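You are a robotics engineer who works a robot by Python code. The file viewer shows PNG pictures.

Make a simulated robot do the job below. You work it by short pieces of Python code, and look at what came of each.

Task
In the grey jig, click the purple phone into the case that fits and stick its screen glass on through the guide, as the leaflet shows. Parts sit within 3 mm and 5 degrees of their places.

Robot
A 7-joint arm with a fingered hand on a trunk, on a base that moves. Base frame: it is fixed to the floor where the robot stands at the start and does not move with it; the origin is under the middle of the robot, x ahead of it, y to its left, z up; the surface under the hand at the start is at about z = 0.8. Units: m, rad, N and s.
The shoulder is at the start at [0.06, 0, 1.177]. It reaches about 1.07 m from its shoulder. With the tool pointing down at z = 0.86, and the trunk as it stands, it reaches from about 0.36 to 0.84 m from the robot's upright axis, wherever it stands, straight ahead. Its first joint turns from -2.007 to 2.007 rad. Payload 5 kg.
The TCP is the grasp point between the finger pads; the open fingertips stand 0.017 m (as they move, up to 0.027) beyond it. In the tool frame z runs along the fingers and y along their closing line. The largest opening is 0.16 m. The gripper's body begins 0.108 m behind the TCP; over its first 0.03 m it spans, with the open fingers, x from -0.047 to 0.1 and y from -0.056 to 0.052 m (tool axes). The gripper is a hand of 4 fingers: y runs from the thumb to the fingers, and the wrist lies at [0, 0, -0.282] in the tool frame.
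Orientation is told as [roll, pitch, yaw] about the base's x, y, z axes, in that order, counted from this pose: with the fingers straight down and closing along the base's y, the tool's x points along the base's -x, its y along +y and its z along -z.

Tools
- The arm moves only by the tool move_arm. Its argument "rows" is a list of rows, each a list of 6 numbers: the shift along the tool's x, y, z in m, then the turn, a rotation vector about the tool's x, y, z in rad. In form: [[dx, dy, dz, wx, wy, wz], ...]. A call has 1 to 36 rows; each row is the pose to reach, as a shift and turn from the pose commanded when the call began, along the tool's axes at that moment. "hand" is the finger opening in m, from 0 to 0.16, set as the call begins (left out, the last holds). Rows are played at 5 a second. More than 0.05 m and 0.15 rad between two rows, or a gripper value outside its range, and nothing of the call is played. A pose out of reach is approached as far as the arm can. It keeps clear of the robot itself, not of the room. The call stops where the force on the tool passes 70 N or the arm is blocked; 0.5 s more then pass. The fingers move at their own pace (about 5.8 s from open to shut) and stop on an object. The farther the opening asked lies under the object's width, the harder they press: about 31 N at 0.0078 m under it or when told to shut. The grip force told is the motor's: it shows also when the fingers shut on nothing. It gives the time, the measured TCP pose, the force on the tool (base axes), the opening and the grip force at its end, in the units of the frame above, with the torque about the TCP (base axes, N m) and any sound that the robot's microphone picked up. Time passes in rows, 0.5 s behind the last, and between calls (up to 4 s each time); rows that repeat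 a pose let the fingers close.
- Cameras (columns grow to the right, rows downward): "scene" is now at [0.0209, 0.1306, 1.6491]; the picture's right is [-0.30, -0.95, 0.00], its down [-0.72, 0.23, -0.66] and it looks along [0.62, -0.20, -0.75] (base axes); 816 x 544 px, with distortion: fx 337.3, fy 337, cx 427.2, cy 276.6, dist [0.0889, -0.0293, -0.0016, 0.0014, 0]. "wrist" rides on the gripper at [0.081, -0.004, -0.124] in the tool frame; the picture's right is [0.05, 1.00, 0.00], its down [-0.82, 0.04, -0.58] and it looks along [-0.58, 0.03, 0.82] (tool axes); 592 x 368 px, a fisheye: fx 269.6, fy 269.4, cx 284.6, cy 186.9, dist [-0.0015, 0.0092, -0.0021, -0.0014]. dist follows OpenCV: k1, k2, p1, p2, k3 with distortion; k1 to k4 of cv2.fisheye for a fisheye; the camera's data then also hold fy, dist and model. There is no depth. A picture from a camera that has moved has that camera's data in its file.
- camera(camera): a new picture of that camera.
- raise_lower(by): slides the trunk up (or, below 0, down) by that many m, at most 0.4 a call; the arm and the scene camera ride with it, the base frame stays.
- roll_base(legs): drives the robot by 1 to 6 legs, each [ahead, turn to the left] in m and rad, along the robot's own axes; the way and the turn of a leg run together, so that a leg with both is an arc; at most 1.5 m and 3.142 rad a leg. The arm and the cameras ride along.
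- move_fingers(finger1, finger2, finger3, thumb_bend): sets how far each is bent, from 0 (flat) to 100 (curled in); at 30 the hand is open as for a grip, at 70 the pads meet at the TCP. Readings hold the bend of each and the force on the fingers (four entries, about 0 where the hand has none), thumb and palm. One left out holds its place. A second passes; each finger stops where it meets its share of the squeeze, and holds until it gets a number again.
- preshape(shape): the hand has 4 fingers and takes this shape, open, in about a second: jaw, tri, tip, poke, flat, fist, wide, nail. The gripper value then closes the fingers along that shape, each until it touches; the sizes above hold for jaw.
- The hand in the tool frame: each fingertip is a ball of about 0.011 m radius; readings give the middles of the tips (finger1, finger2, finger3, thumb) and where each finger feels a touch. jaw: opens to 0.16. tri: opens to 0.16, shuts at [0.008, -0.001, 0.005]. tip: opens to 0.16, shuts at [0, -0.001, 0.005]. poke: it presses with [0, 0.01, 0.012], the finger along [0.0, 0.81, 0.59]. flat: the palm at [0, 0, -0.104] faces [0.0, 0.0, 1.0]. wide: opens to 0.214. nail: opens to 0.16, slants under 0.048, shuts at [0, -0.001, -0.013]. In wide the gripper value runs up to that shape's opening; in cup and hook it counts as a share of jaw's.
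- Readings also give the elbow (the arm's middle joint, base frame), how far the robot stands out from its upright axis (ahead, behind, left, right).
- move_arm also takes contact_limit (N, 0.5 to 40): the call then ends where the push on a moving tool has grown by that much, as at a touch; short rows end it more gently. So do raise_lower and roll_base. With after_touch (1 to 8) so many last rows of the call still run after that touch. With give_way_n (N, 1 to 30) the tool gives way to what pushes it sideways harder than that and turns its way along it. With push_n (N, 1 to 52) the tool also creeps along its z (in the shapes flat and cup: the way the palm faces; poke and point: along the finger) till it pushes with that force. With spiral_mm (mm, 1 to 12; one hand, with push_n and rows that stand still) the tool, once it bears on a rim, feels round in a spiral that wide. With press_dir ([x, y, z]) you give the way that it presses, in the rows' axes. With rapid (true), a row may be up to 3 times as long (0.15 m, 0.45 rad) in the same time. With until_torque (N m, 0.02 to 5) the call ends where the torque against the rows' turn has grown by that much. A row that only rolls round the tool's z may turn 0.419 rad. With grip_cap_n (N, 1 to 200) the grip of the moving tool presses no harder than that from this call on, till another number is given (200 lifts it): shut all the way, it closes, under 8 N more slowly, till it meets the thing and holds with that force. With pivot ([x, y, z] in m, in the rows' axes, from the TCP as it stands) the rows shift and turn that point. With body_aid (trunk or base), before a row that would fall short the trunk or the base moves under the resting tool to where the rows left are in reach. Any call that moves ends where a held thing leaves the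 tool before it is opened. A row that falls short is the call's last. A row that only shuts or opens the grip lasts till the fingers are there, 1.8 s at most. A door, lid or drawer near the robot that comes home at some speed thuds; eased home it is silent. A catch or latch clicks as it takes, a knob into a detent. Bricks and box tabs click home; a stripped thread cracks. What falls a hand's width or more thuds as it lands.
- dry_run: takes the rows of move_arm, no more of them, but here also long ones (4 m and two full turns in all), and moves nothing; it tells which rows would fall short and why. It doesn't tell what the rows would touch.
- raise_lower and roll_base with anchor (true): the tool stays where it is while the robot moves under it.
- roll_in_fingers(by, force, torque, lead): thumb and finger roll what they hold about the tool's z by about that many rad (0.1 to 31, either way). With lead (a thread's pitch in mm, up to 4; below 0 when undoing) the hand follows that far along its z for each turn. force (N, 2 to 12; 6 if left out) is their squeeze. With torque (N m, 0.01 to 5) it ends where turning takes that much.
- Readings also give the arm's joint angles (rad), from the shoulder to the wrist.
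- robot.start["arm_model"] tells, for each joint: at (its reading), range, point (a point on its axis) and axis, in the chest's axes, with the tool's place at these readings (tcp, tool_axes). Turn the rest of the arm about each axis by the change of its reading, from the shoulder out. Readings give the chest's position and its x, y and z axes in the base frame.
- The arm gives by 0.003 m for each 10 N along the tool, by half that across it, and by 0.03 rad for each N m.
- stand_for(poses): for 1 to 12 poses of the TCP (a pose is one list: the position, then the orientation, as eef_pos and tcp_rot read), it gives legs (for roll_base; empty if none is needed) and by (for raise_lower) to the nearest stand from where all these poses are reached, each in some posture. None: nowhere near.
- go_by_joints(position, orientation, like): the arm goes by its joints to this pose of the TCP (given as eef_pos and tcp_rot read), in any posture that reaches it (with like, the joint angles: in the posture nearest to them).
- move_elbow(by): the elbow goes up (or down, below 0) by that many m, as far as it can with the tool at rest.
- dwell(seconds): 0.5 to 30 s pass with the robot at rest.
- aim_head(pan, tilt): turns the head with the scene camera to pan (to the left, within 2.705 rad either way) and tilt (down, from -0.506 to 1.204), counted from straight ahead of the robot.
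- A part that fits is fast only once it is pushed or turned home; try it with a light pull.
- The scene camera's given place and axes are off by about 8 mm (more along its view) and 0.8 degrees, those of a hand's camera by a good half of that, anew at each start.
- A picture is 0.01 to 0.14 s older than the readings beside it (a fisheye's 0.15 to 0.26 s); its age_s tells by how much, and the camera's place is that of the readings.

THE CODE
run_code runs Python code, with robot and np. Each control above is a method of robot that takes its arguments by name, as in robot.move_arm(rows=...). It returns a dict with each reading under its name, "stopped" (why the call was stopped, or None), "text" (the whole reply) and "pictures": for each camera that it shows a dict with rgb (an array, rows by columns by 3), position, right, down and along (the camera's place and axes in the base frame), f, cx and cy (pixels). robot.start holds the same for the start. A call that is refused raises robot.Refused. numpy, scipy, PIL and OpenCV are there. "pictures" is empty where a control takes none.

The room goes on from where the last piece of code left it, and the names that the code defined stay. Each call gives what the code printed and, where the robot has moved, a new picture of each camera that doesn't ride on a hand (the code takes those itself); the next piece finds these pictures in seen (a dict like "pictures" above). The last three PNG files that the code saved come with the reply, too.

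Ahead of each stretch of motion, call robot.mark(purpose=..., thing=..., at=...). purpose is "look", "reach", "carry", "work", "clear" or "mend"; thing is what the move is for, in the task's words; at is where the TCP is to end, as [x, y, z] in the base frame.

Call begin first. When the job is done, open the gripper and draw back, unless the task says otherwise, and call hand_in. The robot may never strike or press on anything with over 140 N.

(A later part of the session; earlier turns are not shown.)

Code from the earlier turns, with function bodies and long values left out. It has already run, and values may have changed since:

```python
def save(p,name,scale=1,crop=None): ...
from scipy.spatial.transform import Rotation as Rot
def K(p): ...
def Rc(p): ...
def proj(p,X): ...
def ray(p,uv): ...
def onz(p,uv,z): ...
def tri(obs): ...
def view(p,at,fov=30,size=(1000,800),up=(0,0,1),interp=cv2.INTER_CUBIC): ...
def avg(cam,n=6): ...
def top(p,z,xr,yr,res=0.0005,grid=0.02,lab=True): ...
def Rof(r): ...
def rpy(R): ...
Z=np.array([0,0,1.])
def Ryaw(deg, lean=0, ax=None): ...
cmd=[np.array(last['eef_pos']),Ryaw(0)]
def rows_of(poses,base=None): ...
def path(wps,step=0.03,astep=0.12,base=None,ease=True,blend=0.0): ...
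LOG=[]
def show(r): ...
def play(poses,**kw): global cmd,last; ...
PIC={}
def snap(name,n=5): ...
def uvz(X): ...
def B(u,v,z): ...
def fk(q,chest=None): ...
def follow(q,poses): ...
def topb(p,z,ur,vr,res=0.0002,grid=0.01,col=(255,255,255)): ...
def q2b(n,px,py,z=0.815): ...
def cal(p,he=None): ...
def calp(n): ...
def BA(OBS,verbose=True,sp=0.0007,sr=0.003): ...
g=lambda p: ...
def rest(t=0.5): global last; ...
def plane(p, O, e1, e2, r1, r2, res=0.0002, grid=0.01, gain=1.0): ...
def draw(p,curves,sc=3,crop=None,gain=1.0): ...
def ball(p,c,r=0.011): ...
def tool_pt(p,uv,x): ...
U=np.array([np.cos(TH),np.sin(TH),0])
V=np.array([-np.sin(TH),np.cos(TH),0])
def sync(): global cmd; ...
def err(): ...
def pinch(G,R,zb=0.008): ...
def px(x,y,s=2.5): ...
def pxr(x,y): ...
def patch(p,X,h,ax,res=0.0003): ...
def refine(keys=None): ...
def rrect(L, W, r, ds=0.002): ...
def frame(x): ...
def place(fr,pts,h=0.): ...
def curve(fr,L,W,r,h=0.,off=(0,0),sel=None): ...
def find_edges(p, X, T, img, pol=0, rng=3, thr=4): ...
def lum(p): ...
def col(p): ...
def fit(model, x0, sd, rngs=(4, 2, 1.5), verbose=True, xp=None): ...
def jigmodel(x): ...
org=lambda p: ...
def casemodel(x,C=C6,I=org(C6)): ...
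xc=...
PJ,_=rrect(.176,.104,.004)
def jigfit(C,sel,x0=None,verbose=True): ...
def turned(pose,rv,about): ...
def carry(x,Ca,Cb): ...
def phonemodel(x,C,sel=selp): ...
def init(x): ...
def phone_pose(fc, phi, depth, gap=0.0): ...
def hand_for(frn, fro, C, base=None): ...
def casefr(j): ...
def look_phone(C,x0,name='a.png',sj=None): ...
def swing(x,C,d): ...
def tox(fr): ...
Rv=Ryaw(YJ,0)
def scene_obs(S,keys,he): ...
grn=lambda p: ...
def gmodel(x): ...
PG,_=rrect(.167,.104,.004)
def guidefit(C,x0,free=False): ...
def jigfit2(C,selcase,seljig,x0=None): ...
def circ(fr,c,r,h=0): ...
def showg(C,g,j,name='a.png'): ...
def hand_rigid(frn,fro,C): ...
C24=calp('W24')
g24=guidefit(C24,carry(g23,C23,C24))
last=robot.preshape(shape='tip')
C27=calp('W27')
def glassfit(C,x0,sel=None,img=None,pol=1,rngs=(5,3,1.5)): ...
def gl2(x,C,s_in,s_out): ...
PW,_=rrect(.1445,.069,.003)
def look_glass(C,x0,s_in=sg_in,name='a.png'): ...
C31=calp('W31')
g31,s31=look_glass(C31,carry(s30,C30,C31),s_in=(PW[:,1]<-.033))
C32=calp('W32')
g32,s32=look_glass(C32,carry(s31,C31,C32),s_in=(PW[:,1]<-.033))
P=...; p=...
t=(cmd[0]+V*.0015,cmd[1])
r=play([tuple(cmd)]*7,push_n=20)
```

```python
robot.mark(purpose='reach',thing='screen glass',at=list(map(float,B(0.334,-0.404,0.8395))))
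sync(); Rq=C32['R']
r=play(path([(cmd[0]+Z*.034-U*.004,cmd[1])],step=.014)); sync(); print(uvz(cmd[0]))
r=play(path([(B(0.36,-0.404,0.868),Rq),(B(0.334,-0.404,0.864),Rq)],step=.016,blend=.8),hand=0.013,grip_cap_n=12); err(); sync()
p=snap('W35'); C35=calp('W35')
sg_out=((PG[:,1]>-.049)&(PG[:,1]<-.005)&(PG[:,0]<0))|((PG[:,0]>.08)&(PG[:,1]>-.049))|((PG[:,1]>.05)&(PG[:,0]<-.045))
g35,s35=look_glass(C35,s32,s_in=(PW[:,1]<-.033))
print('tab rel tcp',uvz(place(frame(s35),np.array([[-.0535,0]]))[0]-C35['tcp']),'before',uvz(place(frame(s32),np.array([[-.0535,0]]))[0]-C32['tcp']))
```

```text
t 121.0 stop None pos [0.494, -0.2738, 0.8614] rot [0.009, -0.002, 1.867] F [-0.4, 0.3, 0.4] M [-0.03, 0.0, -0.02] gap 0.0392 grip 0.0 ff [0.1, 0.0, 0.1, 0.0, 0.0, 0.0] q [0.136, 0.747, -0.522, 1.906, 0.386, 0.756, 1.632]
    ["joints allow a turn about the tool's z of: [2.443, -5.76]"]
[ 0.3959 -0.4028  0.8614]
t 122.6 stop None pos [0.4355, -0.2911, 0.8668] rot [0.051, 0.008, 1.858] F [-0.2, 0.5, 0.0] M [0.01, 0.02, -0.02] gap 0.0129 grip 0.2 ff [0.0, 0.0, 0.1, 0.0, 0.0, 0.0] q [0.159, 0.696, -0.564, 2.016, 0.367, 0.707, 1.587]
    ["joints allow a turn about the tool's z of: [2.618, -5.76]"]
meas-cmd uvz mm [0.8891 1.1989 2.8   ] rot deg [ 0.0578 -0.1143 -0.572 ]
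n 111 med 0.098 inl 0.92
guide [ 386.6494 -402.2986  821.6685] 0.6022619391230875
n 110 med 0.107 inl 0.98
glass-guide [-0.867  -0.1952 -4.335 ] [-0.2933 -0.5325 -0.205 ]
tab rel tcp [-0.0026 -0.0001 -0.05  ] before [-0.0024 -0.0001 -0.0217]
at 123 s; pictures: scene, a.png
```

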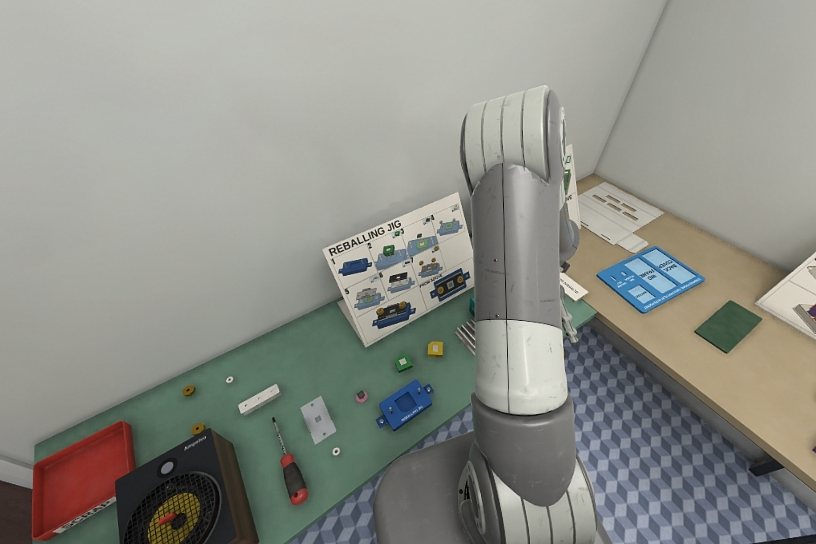

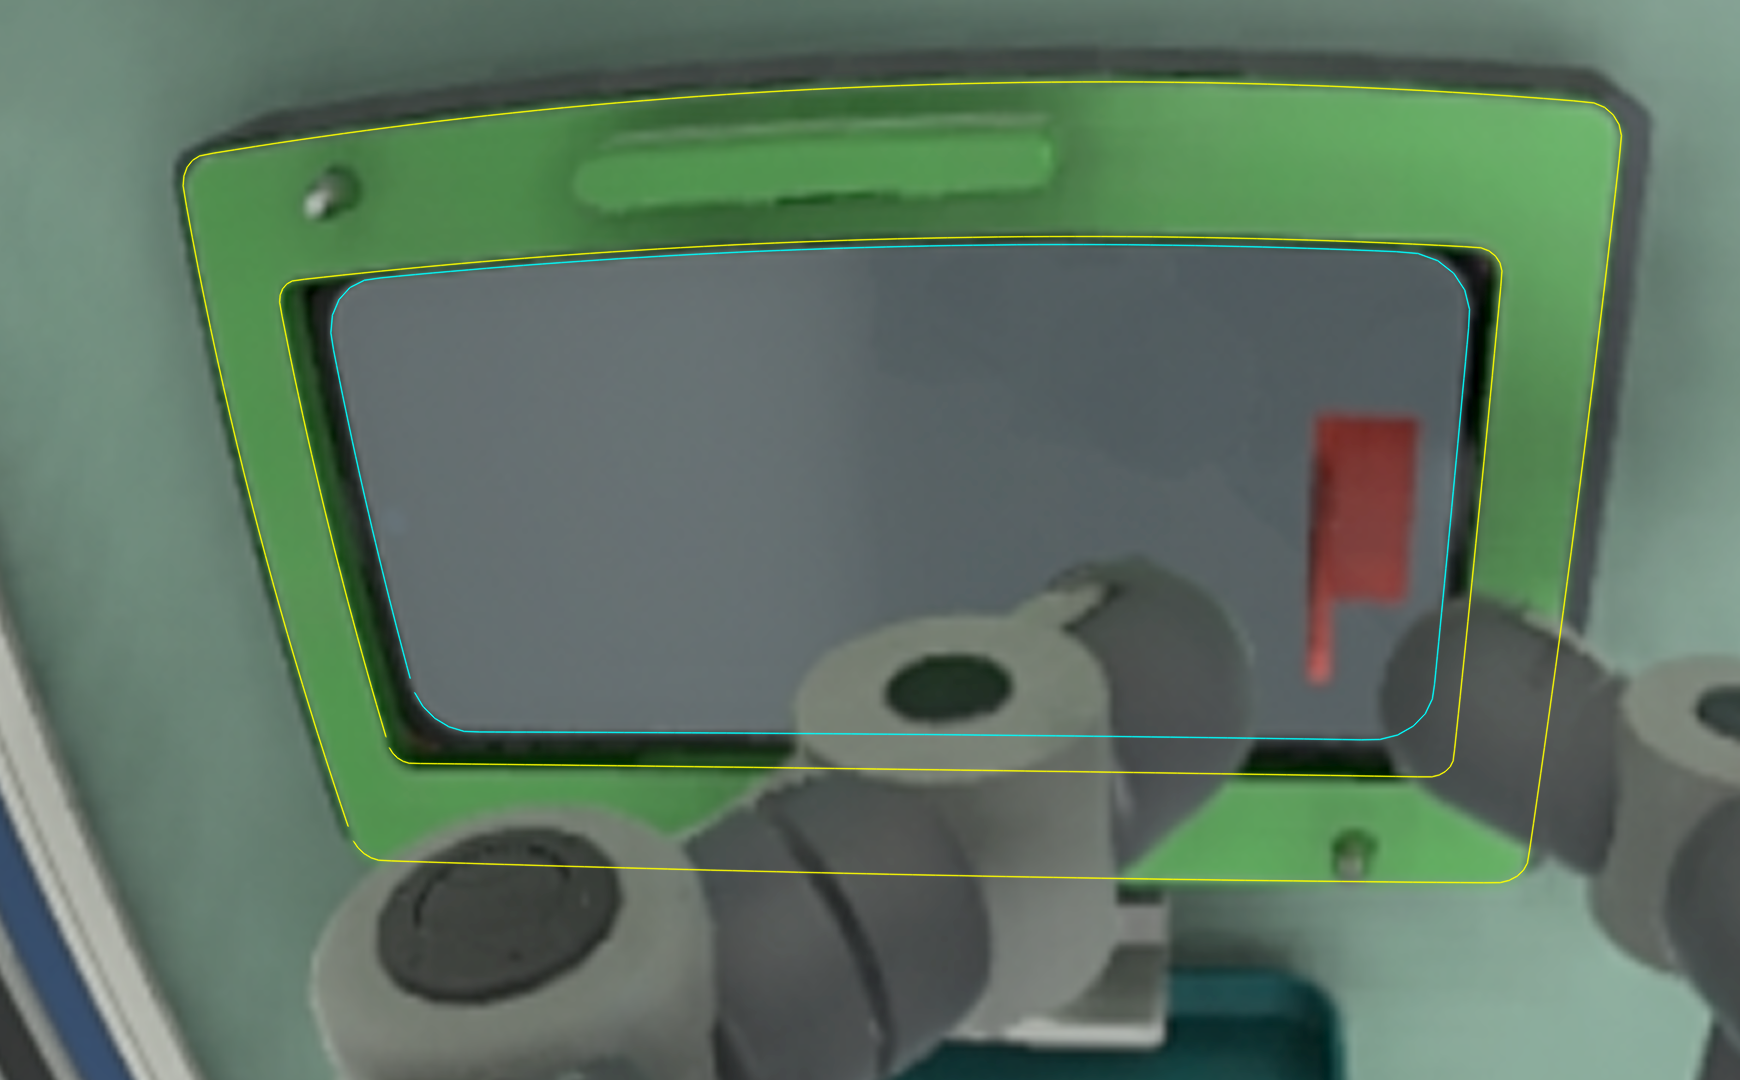

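```python
r=play(path([(cmd[0]-Z*.0272,Rq)],step=.008),contact_limit=3); print(uvz(last['eef_pos']))
r=play([tuple(cmd)]*3,hand=0.0); p=snap('W36')
robot.mark(purpose='work',thing='screen glass',at=list(map(float,cmd[0]+Z*.0025)))
t0=tuple(cmd)
r=play([(t0[0]+Z*h,t0[1]) for h in [.001,.002,.003]],contact_limit=3); rest(.8); print(uvz(last['eef_pos']))
p=snap('W37'); C37=calp('W37')
g36,s36=look_glass(calp('W36'),s35,s_in=(PW[:,1]<-.033),name='b.png')
g37,s37=look_glass(C37,s35,s_in=(PW[:,1]<-.033))
```

```text
t 124.7 stop stopped in row 6: the force on the tool changed by as much as was asked; the commanded pose now lies on the row's line, as far along as the tool got pos [0.436, -0.2905, 0.8393] rot [0.052, 0.01, 1.867] F [0.2, 0.8, 1.2] M [0.02, 0.0, 0.0] gap 0.0132 grip 0.1 ff [0.1, 0.2, 0.0, 0.1, 0.6, 0.0] q [0.192, 0.75, -0.522, 2.007, 0.421, 0.653, 1.564]
    ['touch: [-, -, -, [-0.0081, -0.0223, 0.0185]]', "joints allow a turn about the tool's z of: [2.269, -5.76]", "stopped in row 6: the force on the tool changed by as much as was asked; the commanded pose now lies on the row's line, as far along as the tool got"]
[ 0.3355 -0.4024  0.8393]
t 126.5 stop None pos [0.4362, -0.2905, 0.839] rot [0.053, 0.009, 1.869] F [0.4, -0.3, 0.0] M [0.01, 0.02, -0.01] gap 0.0001 grip 12.5 ff [0.1, 9.9, 0.1, 0.0, 9.7, 0.0] q [0.19, 0.752, -0.522, 2.005, 0.421, 0.653, 1.566]
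    ['mean force: [-0.07, 0.06, 0.01]', 'touch: [-, [-0.0001, 0.0004, 0.0054], -, [0.0002, -0.0003, 0.0038]]', "joints allow a turn about the tool's z of: [2.269, -5.76]"]
t 127.4 stop None pos [0.4351, -0.291, 0.8416] rot [0.053, 0.006, 1.869] F [-0.1, -0.6, 0.4] M [-0.01, -0.01, 0.0] gap 0.0001 grip 11.8 ff [0.0, 9.8, 0.0, 0.1, 9.8, 0.0] q [0.187, 0.744, -0.527, 2.011, 0.415, 0.656, 1.566]
    ['touch: [-, [0.0, 0.0002, 0.0047], -, [0.001, -0.0012, 0.0046]]', "joints allow a turn about the tool's z of: [2.269, -5.76]"]
t 128.2 stop None pos [0.435, -0.2909, 0.8412] rot [0.054, 0.008, 1.868] F [-0.3, -0.4, -0.2] M [0.02, 0.02, 0.01] gap 0.0001 grip 12.2 ff [0.0, 9.8, 0.1, 0.0, 9.9, 0.0] q [0.187, 0.745, -0.527, 2.011, 0.415, 0.656, 1.566]
    ['mean force: [-0.11, 0.14, -0.37]', 'touch: [-, [0.0007, 0.0, 0.0044], -, [-0.0006, -0.0019, 0.0041]]']
[ 0.3345 -0.4025  0.8412]
n 111 med 0.1 inl 0.89
guide [ 387.6009 -403.5898  821.036 ] 0.6277724146702576
n 114 med 0.101 inl 0.98
glass-guide [ 0.4409 -0.2762 -2.8691] [ 0.1591 -1.0348 -0.0334]
n 111 med 0.103 inl 0.88
guide [ 386.9462 -402.471   821.7217] 0.6112745481150482
n 114 med 0.09 inl 1.0
glass-guide [-0.4352  0.0136  0.2006] [ 0.3689 -1.0258  0.048 ]
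at 128 s; pictures: scene, b.png, a.png
```

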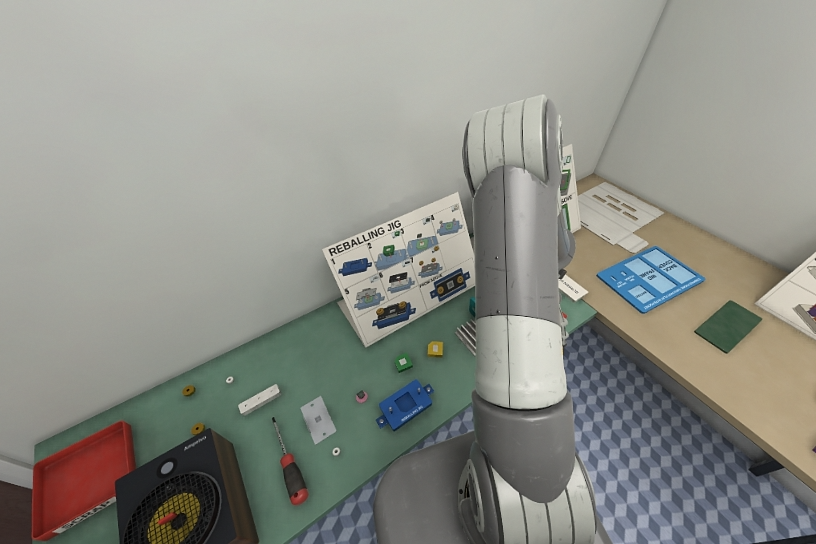

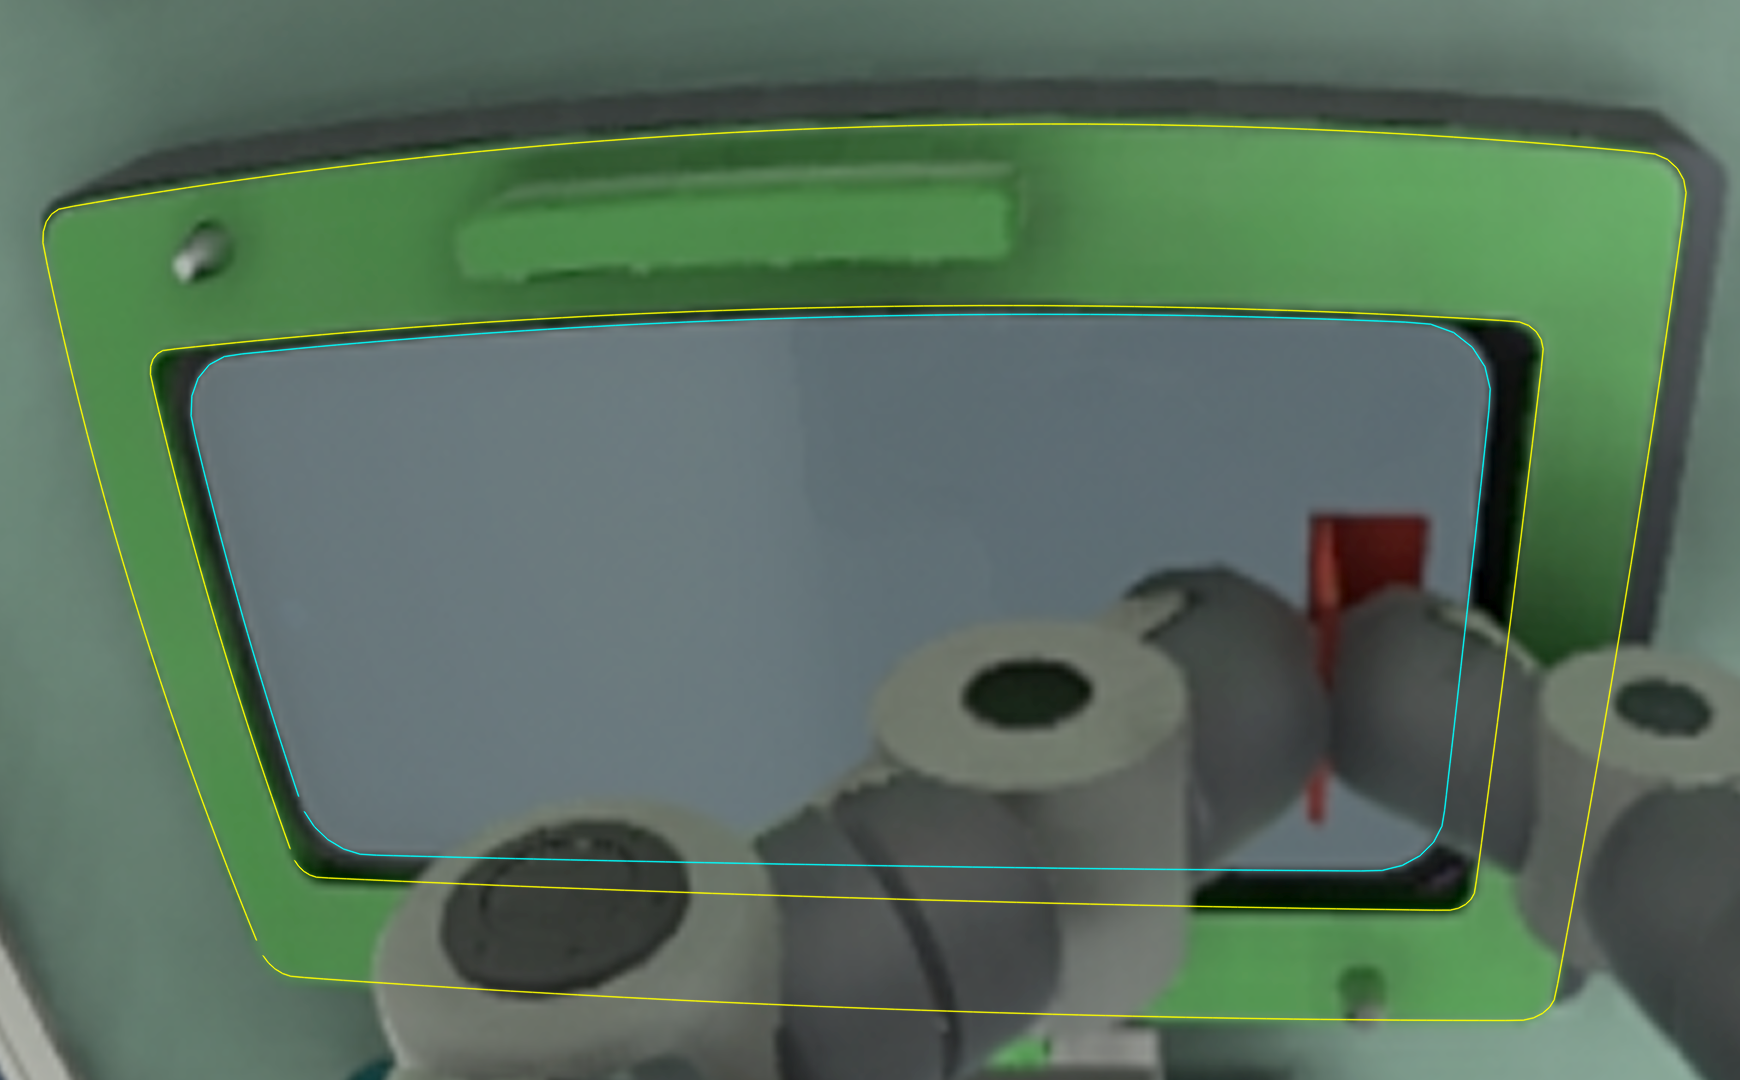

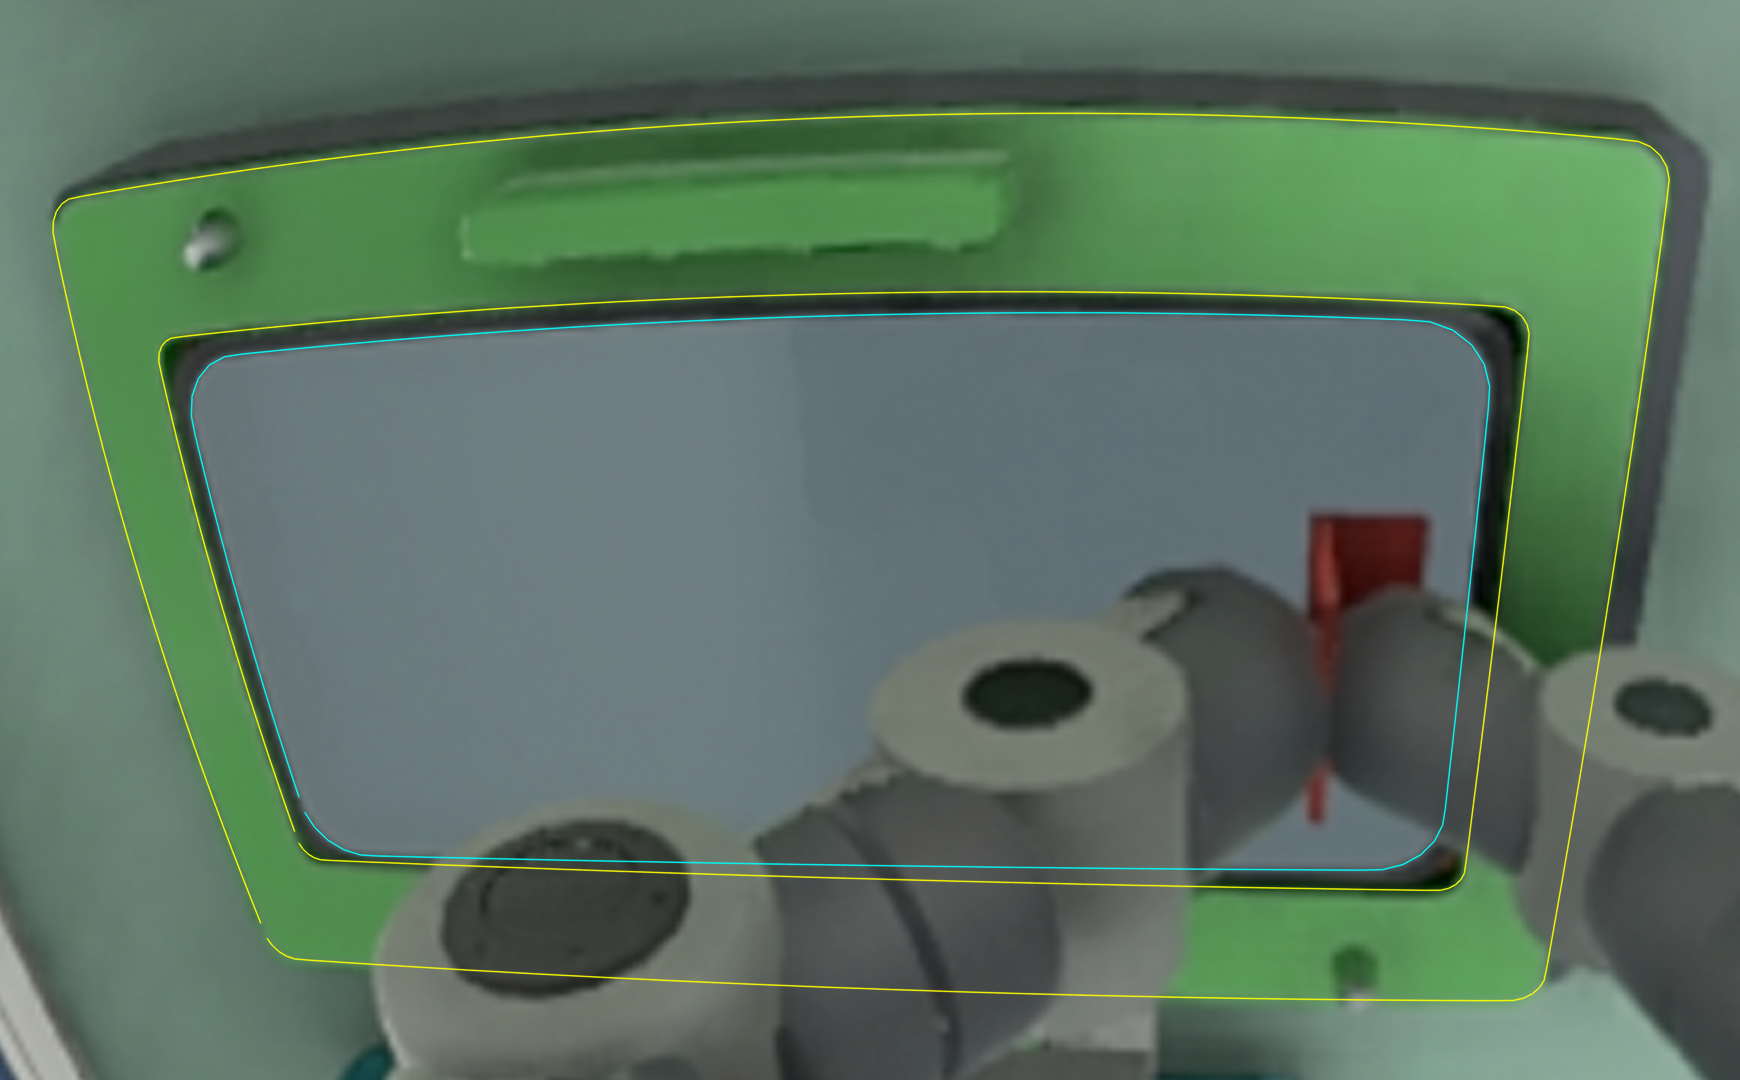

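```python
def dot(C,X,z):
    im=plane(C,B(X[0],X[1],z),U,V,(-.004,.004),(-.004,.004),.0001,0).astype(float); b=im[...,2]-np.median(im[...,2]); b=np.clip(b-b.max()*.4,0,None)
    yy,xx=np.indices(b.shape); return np.array([X[0]-.004+(b*xx).sum()/b.sum()*.0001,X[1]+.004-(b*yy).sum()/b.sum()*.0001])
C15=calp('W15')
j15=jigfit(C15,(PJ[:,1]<-.0)|((PJ[:,1]>.049)&(abs(PJ[:,0])>.03))|(PJ[:,0]<-.08))
c15=fit(lambda x:[(C15,*curve(frame([*x[:3],0,0,x[3]]),*xc[6:]),org(C15),-1),(C15,*curve(frame([*x[:3],0,0,x[3]]),x[4],x[5],.009),org(C15),1)],np.r_[j15,.1455,.0715],[.002,.002,.002,.01,.002,.002],(2,1.5)); print('case',c15*1000)
d15=dot(C15,(c15[0]+.064,c15[1]),c15[2]-.0005); print('dot-case',(d15-c15[:2])*1000)
C25=calp('W25'); g25=guidefit(C25,carry(g24,C24,C25)); d25=dot(C25,(g25[0]+.064,g25[1]),g25[2]-.0047); print('dot-guide',(d25-g25[:2])*1000)
for n,g in [('W32',g32),('W35',g35),('W36',g36),('W37',g37)]:
    print(n,(dot(calp(n),(g[0]+.064,g[1]),g[2]-.0047)-g[:2])*1000)
for n in ['W30','W31','W32','W33','W36','W37']: print(n,PIC[n]['rgb'][125:150,120:170].reshape(-1,3).mean(0),PIC[n]['rgb'][20:50,150:250].reshape(-1,3).mean(0))
print([ (r['time_s'],[l for l in r['text'].split('\n') if 'heard' in l]) for r in LOG if 'heard' in r['text']])
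save(np.hstack([view(C27,C27['position']+ray(C27,px(105,640))[0],36,(800,800))['rgb'],view(calp('W1'),calp('W1')['position']+ray(calp('W1'),pxr(555,490))[0],24,(800,800))['rgb']]),'a.png')
```

```text
n 132 med 0.157 inl 0.98
jig [ 385.9859 -403.6843  817.7984] 0.46842086139835176
n 336 med 0.095 inl 1.0
case [ 386.3063 -403.7546  817.8675    2.0421  144.9126   71.092 ]
dot-case [64.329   0.0813]
n 108 med 0.12 inl 0.96
guide [ 388.2633 -404.5461  822.2769] [-0.0077  0.0965  0.5028] [167.3814 102.7505]
dot-guide [64.7049  0.8433]
W32 [64.6063  0.7116]
W35 [64.7886  0.8712]
W36 [63.8609  0.6103]
W37 [63.5927  0.6704]
W30 [ 84.3848  99.6192 104.3384] [ 80.7967 106.5793  92.48  ]
W31 [ 81.512   96.2472 100.8464] [ 77.3213 102.2023  88.6043]
W32 [79.532  89.6016 91.5024] [ 84.2733 111.091   96.3693]
W33 [76.2632 86.0328 87.8608] [ 80.6347 106.4263  92.2587]
W36 [ 82.568   97.4392 102.16  ] [ 78.3013 103.4607  89.7043]
W37 [ 85.532  100.8616 105.7584] [ 80.6557 106.4687  92.35  ]
[(59.1, ['heard: snap'])]
at 128 s; pictures: a.png
```

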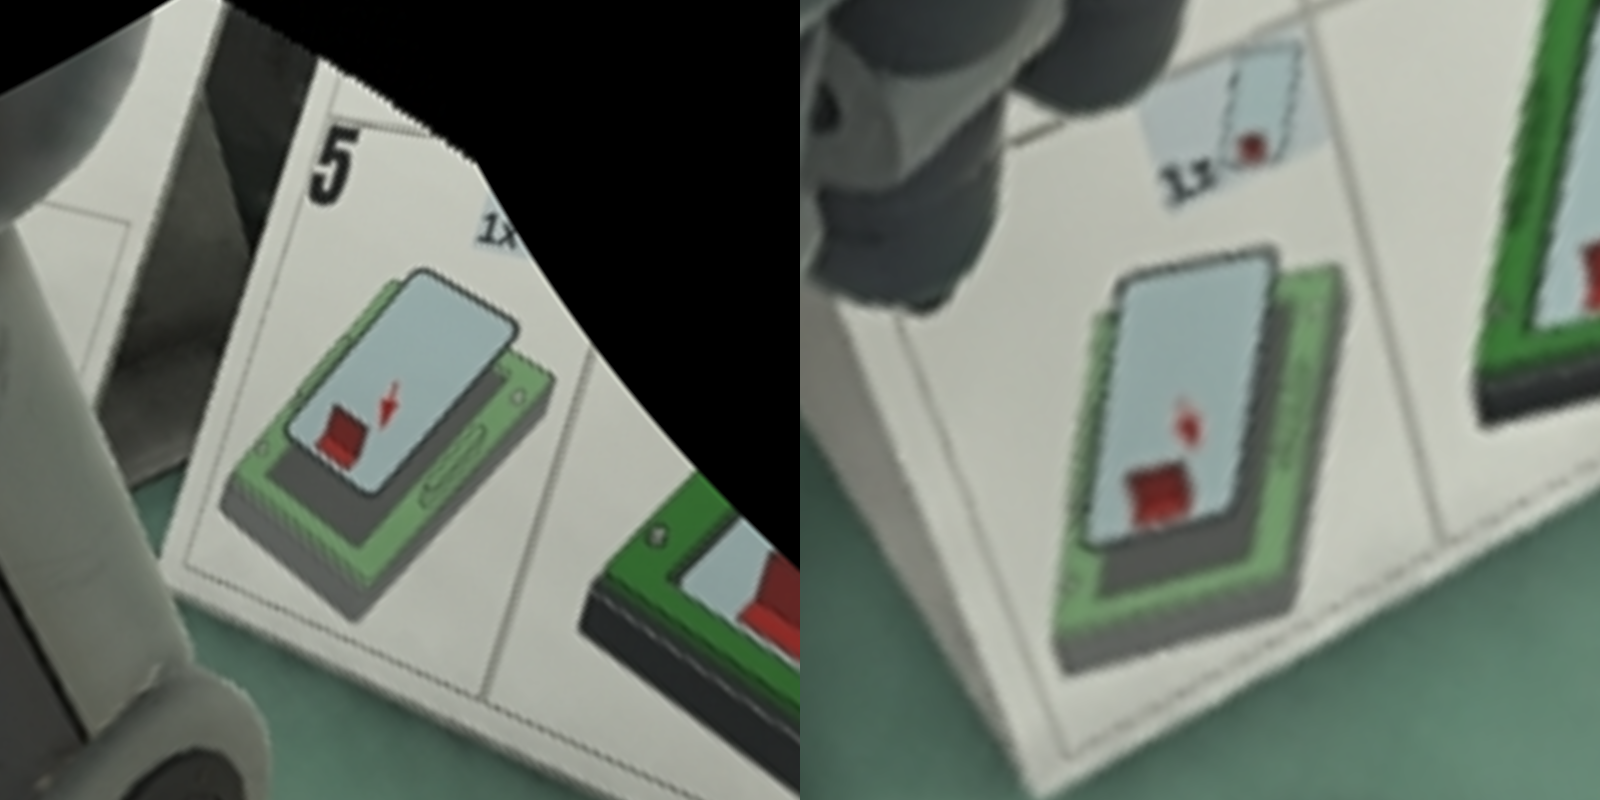

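```python
robot.mark(purpose='mend',thing='screen glass',at=list(map(float,cmd[0])))
t=turned(cmd,V*np.radians(.8)+Z*np.radians(-.15),cmd[0]+U*.052-Z*.02)
P=[(t[0]+Z*h,t[1]) for h in [.003,.009,.015,.018,.015,.009,.005,.003,.002]]
r=play(P); rest(); err()
p=snap('W38'); C38=calp('W38')
g38,s38=look_glass(C38,carry(s37,C37,C38),s_in=(PW[:,1]<-.033))
print((dot(C38,(g38[0]+.064,g38[1]),g38[2]-.0047)-g38[:2])*1000)
```

```text
t 130.3 stop None pos [0.4368, -0.2908, 0.8452] rot [0.066, 0.01, 1.868] F [-0.2, 0.0, 0.0] M [0.01, -0.02, -0.02] gap 0.0001 grip 12.2 ff [0.0, 9.8, 0.1, 0.0, 9.8, 0.0] q [0.166, 0.749, -0.545, 2.004, 0.401, 0.674, 1.58]
    ['touch: [-, [0.0007, 0.001, 0.0045], -, [0.0003, -0.0015, 0.0038]]', "joints allow a turn about the tool's z of: [2.443, -5.76]"]
t 130.8 stop None pos [0.4369, -0.291, 0.8453] rot [0.066, 0.01, 1.868] F [0.5, -0.5, -0.4] M [0.03, 0.02, -0.02] gap 0.0001 grip 12.2 ff [0.0, 9.8, 0.0, 0.1, 9.8, 0.1] q [0.166, 0.749, -0.545, 2.004, 0.401, 0.674, 1.58]
    ['mean force: [0.05, 0.09, -0.02]', 'touch: [-, [0.0001, -0.0004, 0.0049], -, [0.0006, -0.0012, 0.0038]]']
meas-cmd uvz mm [ 0.4364 -0.8708  0.2759] rot deg [-0.0056  0.0021  0.1993]
n 111 med 0.1 inl 0.95
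guide [ 386.8202 -403.5834  820.915 ] 0.6215734169529613
n 115 med 0.1 inl 0.99
glass-guide [0.5262 0.1677 2.3526] [ 0.1995 -0.3526  0.0996]
[63.5874  0.6275]
at 131 s; pictures: scene, a.png
```

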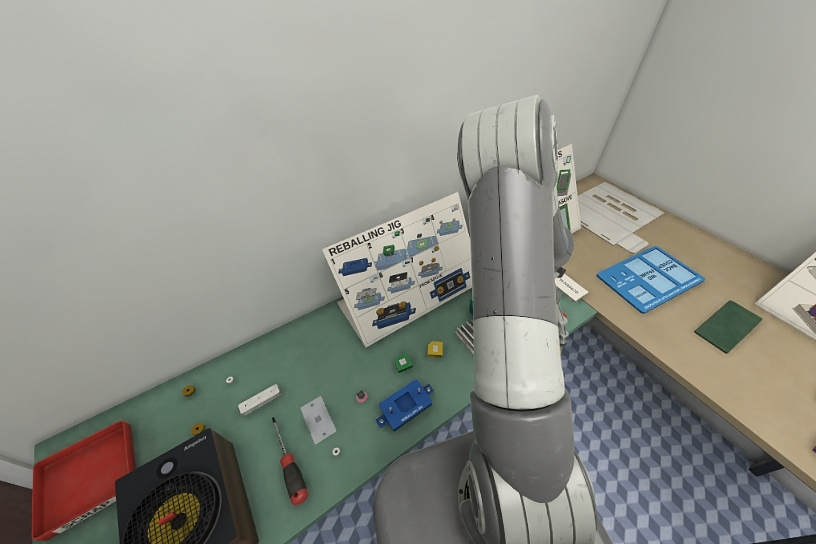

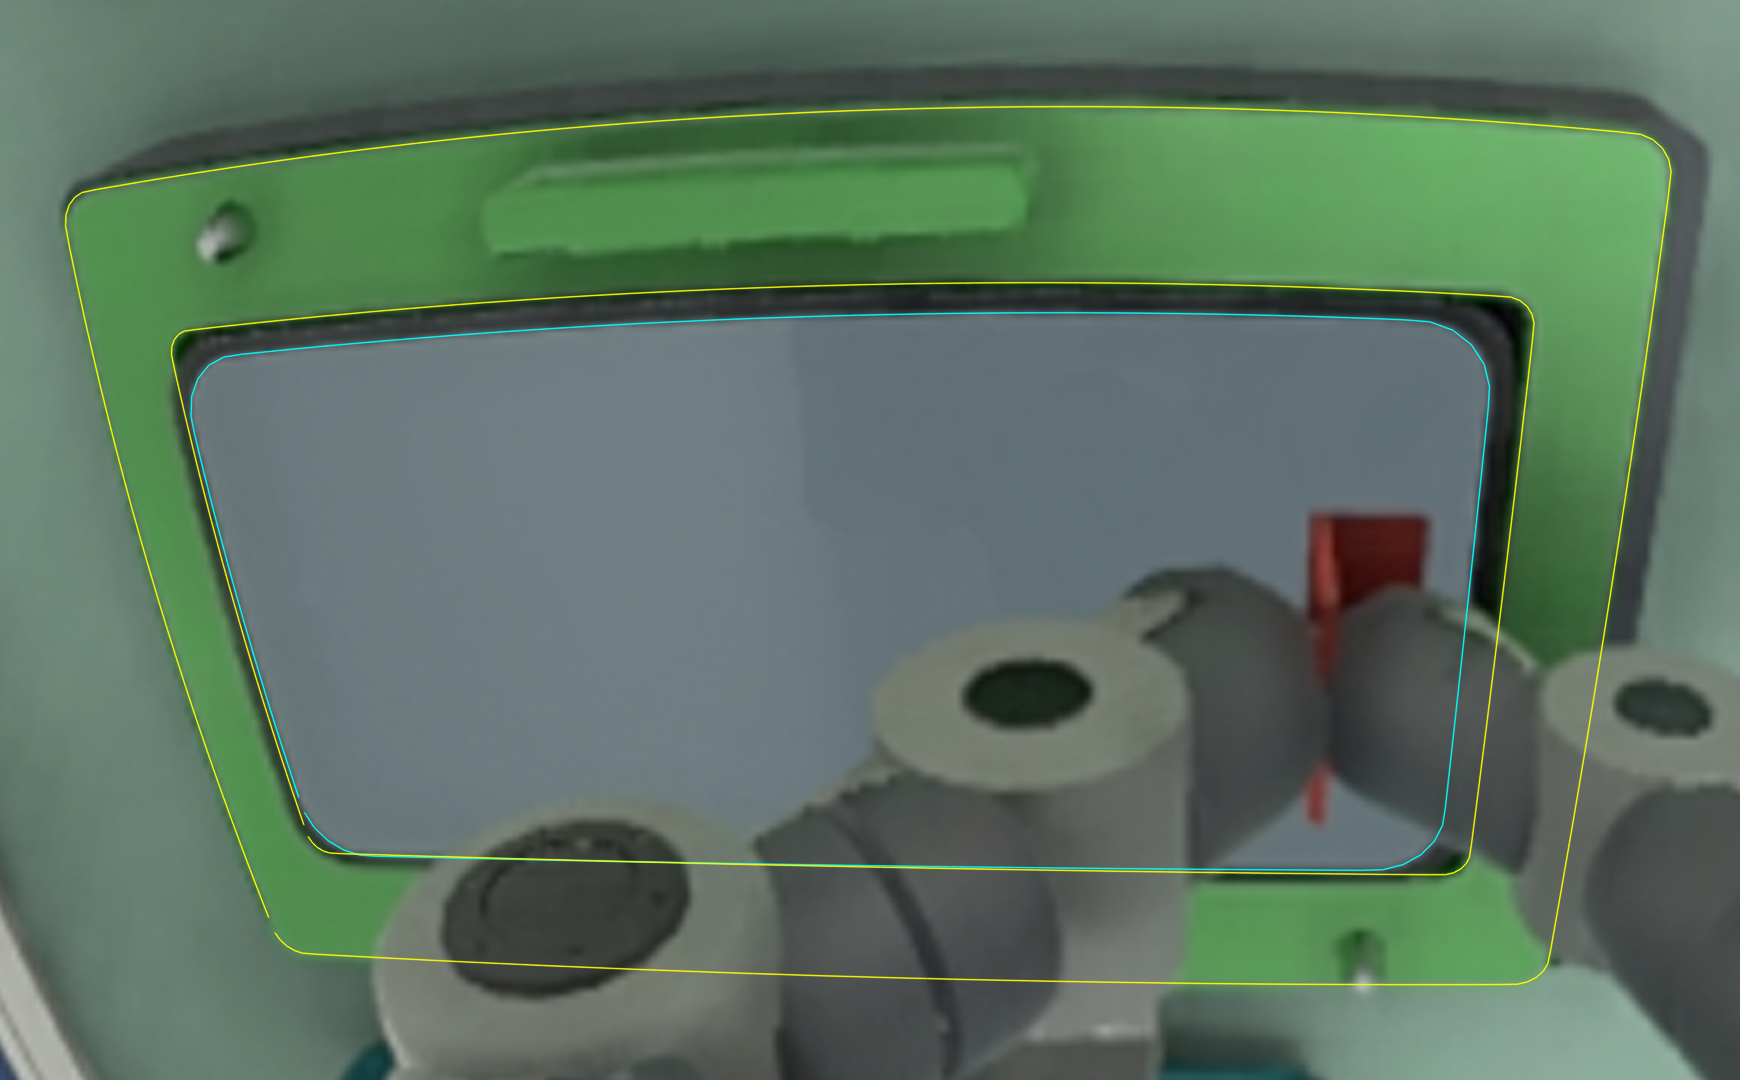

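```python
t=turned(cmd,Z*np.radians(-.2),cmd[0]+U*.052); t=(t[0]+B(-.0009,-.0001,0),t[1])
r=play([(t[0]-Z*h,t[1]) for h in [.001,.002,.003,.004]],contact_limit=2.5); rest(); err()
p=snap('W39'); C39=calp('W39')
g39,s39=look_glass(C39,carry(s38,C38,C39),s_in=(PW[:,1]<-.033))
print((dot(C39,(g39[0]+.064,g39[1]),g39[2]-.0047)-g39[:2])*1000)
```

```text
t 132.0 stop None pos [0.4344, -0.2917, 0.8411] rot [0.066, 0.01, 1.868] F [0.2, 0.4, -0.5] M [0.04, 0.03, 0.0] gap 0.0001 grip 11.7 ff [0.0, 10.6, 0.0, 0.0, 10.7, 0.0] q [0.171, 0.754, -0.539, 2.004, 0.408, 0.665, 1.576]
    ['touch: [-, [-0.0001, 0.0009, 0.005], -, [0.0003, -0.0009, 0.0043]]', "joints allow a turn about the tool's z of: [2.443, -5.76]"]
t 132.5 stop None pos [0.4343, -0.2916, 0.8412] rot [0.066, 0.01, 1.868] F [0.9, -0.1, -0.6] M [0.0, -0.03, 0.0] gap 0.0001 grip 12.0 ff [0.0, 10.6, 0.0, 0.1, 10.7, 0.0] q [0.171, 0.754, -0.539, 2.004, 0.408, 0.665, 1.576]
    ['mean force: [-0.29, 0.13, 0.01]', 'touch: [-, [0.0007, 0.0009, 0.0053], -, [0.001, -0.0014, 0.0044]]']
meas-cmd uvz mm [-1.3272 -0.7892  0.1759] rot deg [-0.0056  0.0021  0.3993]
n 111 med 0.1 inl 0.88
guide [ 386.6546 -402.6512  821.1525] 0.5407227026618481
n 114 med 0.101 inl 1.0
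glass-guide [-0.7251 -0.1393 -0.6753] [ 0.2984 -0.6824  0.1486]
[63.5164  0.5003]
at 133 s; pictures: scene, a.png
```

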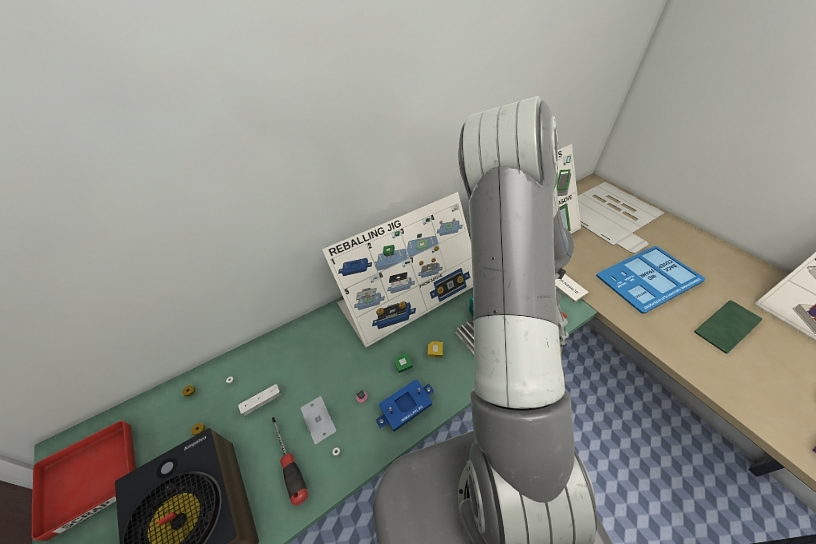

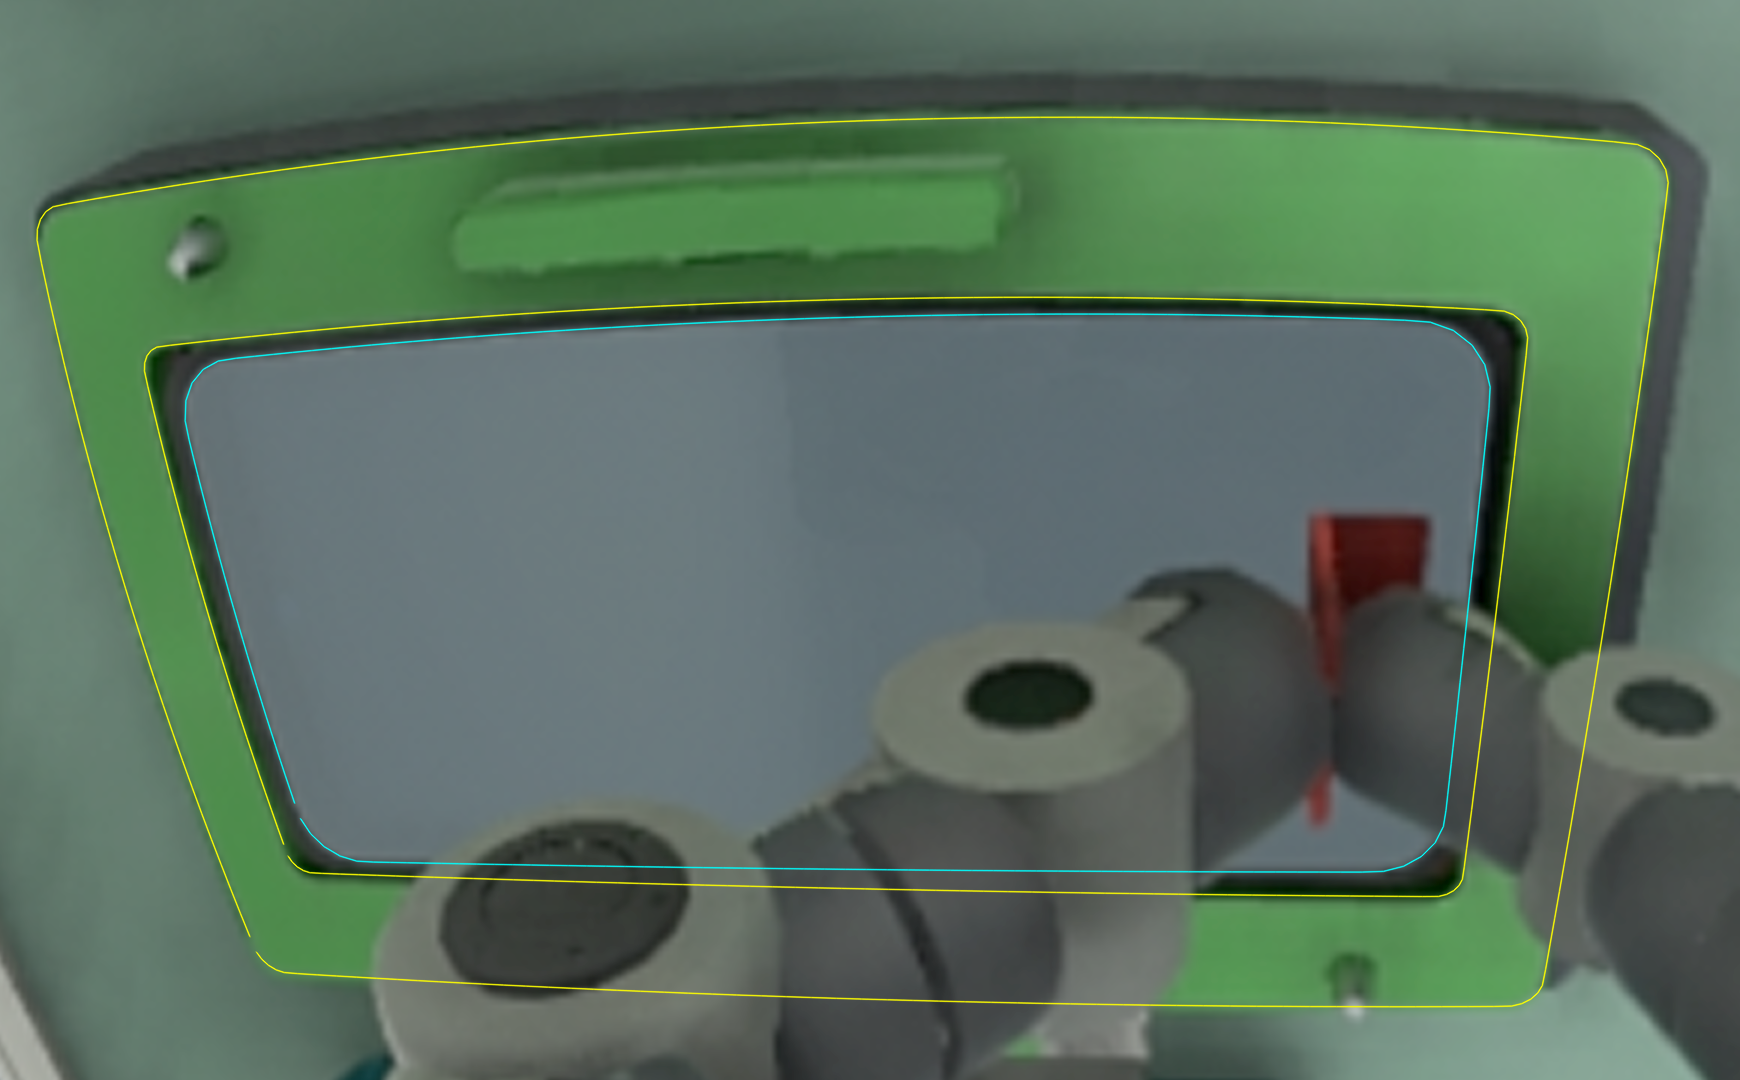

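```python
t=turned(cmd,V*np.radians(.4),cmd[0]-Z*.02); t=(t[0]+B(0,.0004,0),t[1])
r=play([(t[0]-Z*h,t[1]) for h in np.arange(.001,.0075,.001)],contact_limit=3); print(uvz(last['eef_pos']))
p=snap('W40'); C40=calp('W40')
g40,s40=look_glass(C40,carry(s39,C39,C40),s_in=(PW[:,1]<-.033))
print((dot(C40,(g40[0]+.064,g40[1]),g40[2]-.0047)-g40[:2])*1000)
```

```text
t 134.3 stop stopped in row 6: the force on the tool changed by as much as was asked; the commanded pose now lies on the row's line, as far along as the tool got pos [0.4357, -0.2923, 0.8373] rot [0.08, 0.012, 1.87] F [-0.4, 0.8, 2.0] M [-0.02, -0.01, 0.0] gap 0.0002 grip 12.2 ff [0.1, 11.1, 0.1, 0.1, 10.9, 0.0] q [0.161, 0.768, -0.546, 1.997, 0.403, 0.668, 1.588]
    ['touch: [-, [0.0003, 0.0011, 0.0049], -, [0.0002, -0.0011, 0.0041]]', "joints allow a turn about the tool's z of: [2.443, -5.76]", "stopped in row 6: the force on the tool changed by as much as was asked; the commanded pose now lies on the row's line, as far along as the tool got"]
[ 0.3347 -0.404   0.8373]
n 111 med 0.186 inl 0.89
guide [ 385.8679 -405.2499  820.8151] 0.5573086133544651
n 115 med 0.108 inl 0.97
glass-guide [-0.2452 -0.1466 -3.9302] [0.1099 0.0465 0.0729]
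[64.8193  0.6973]
at 134 s; pictures: scene, a.png
```

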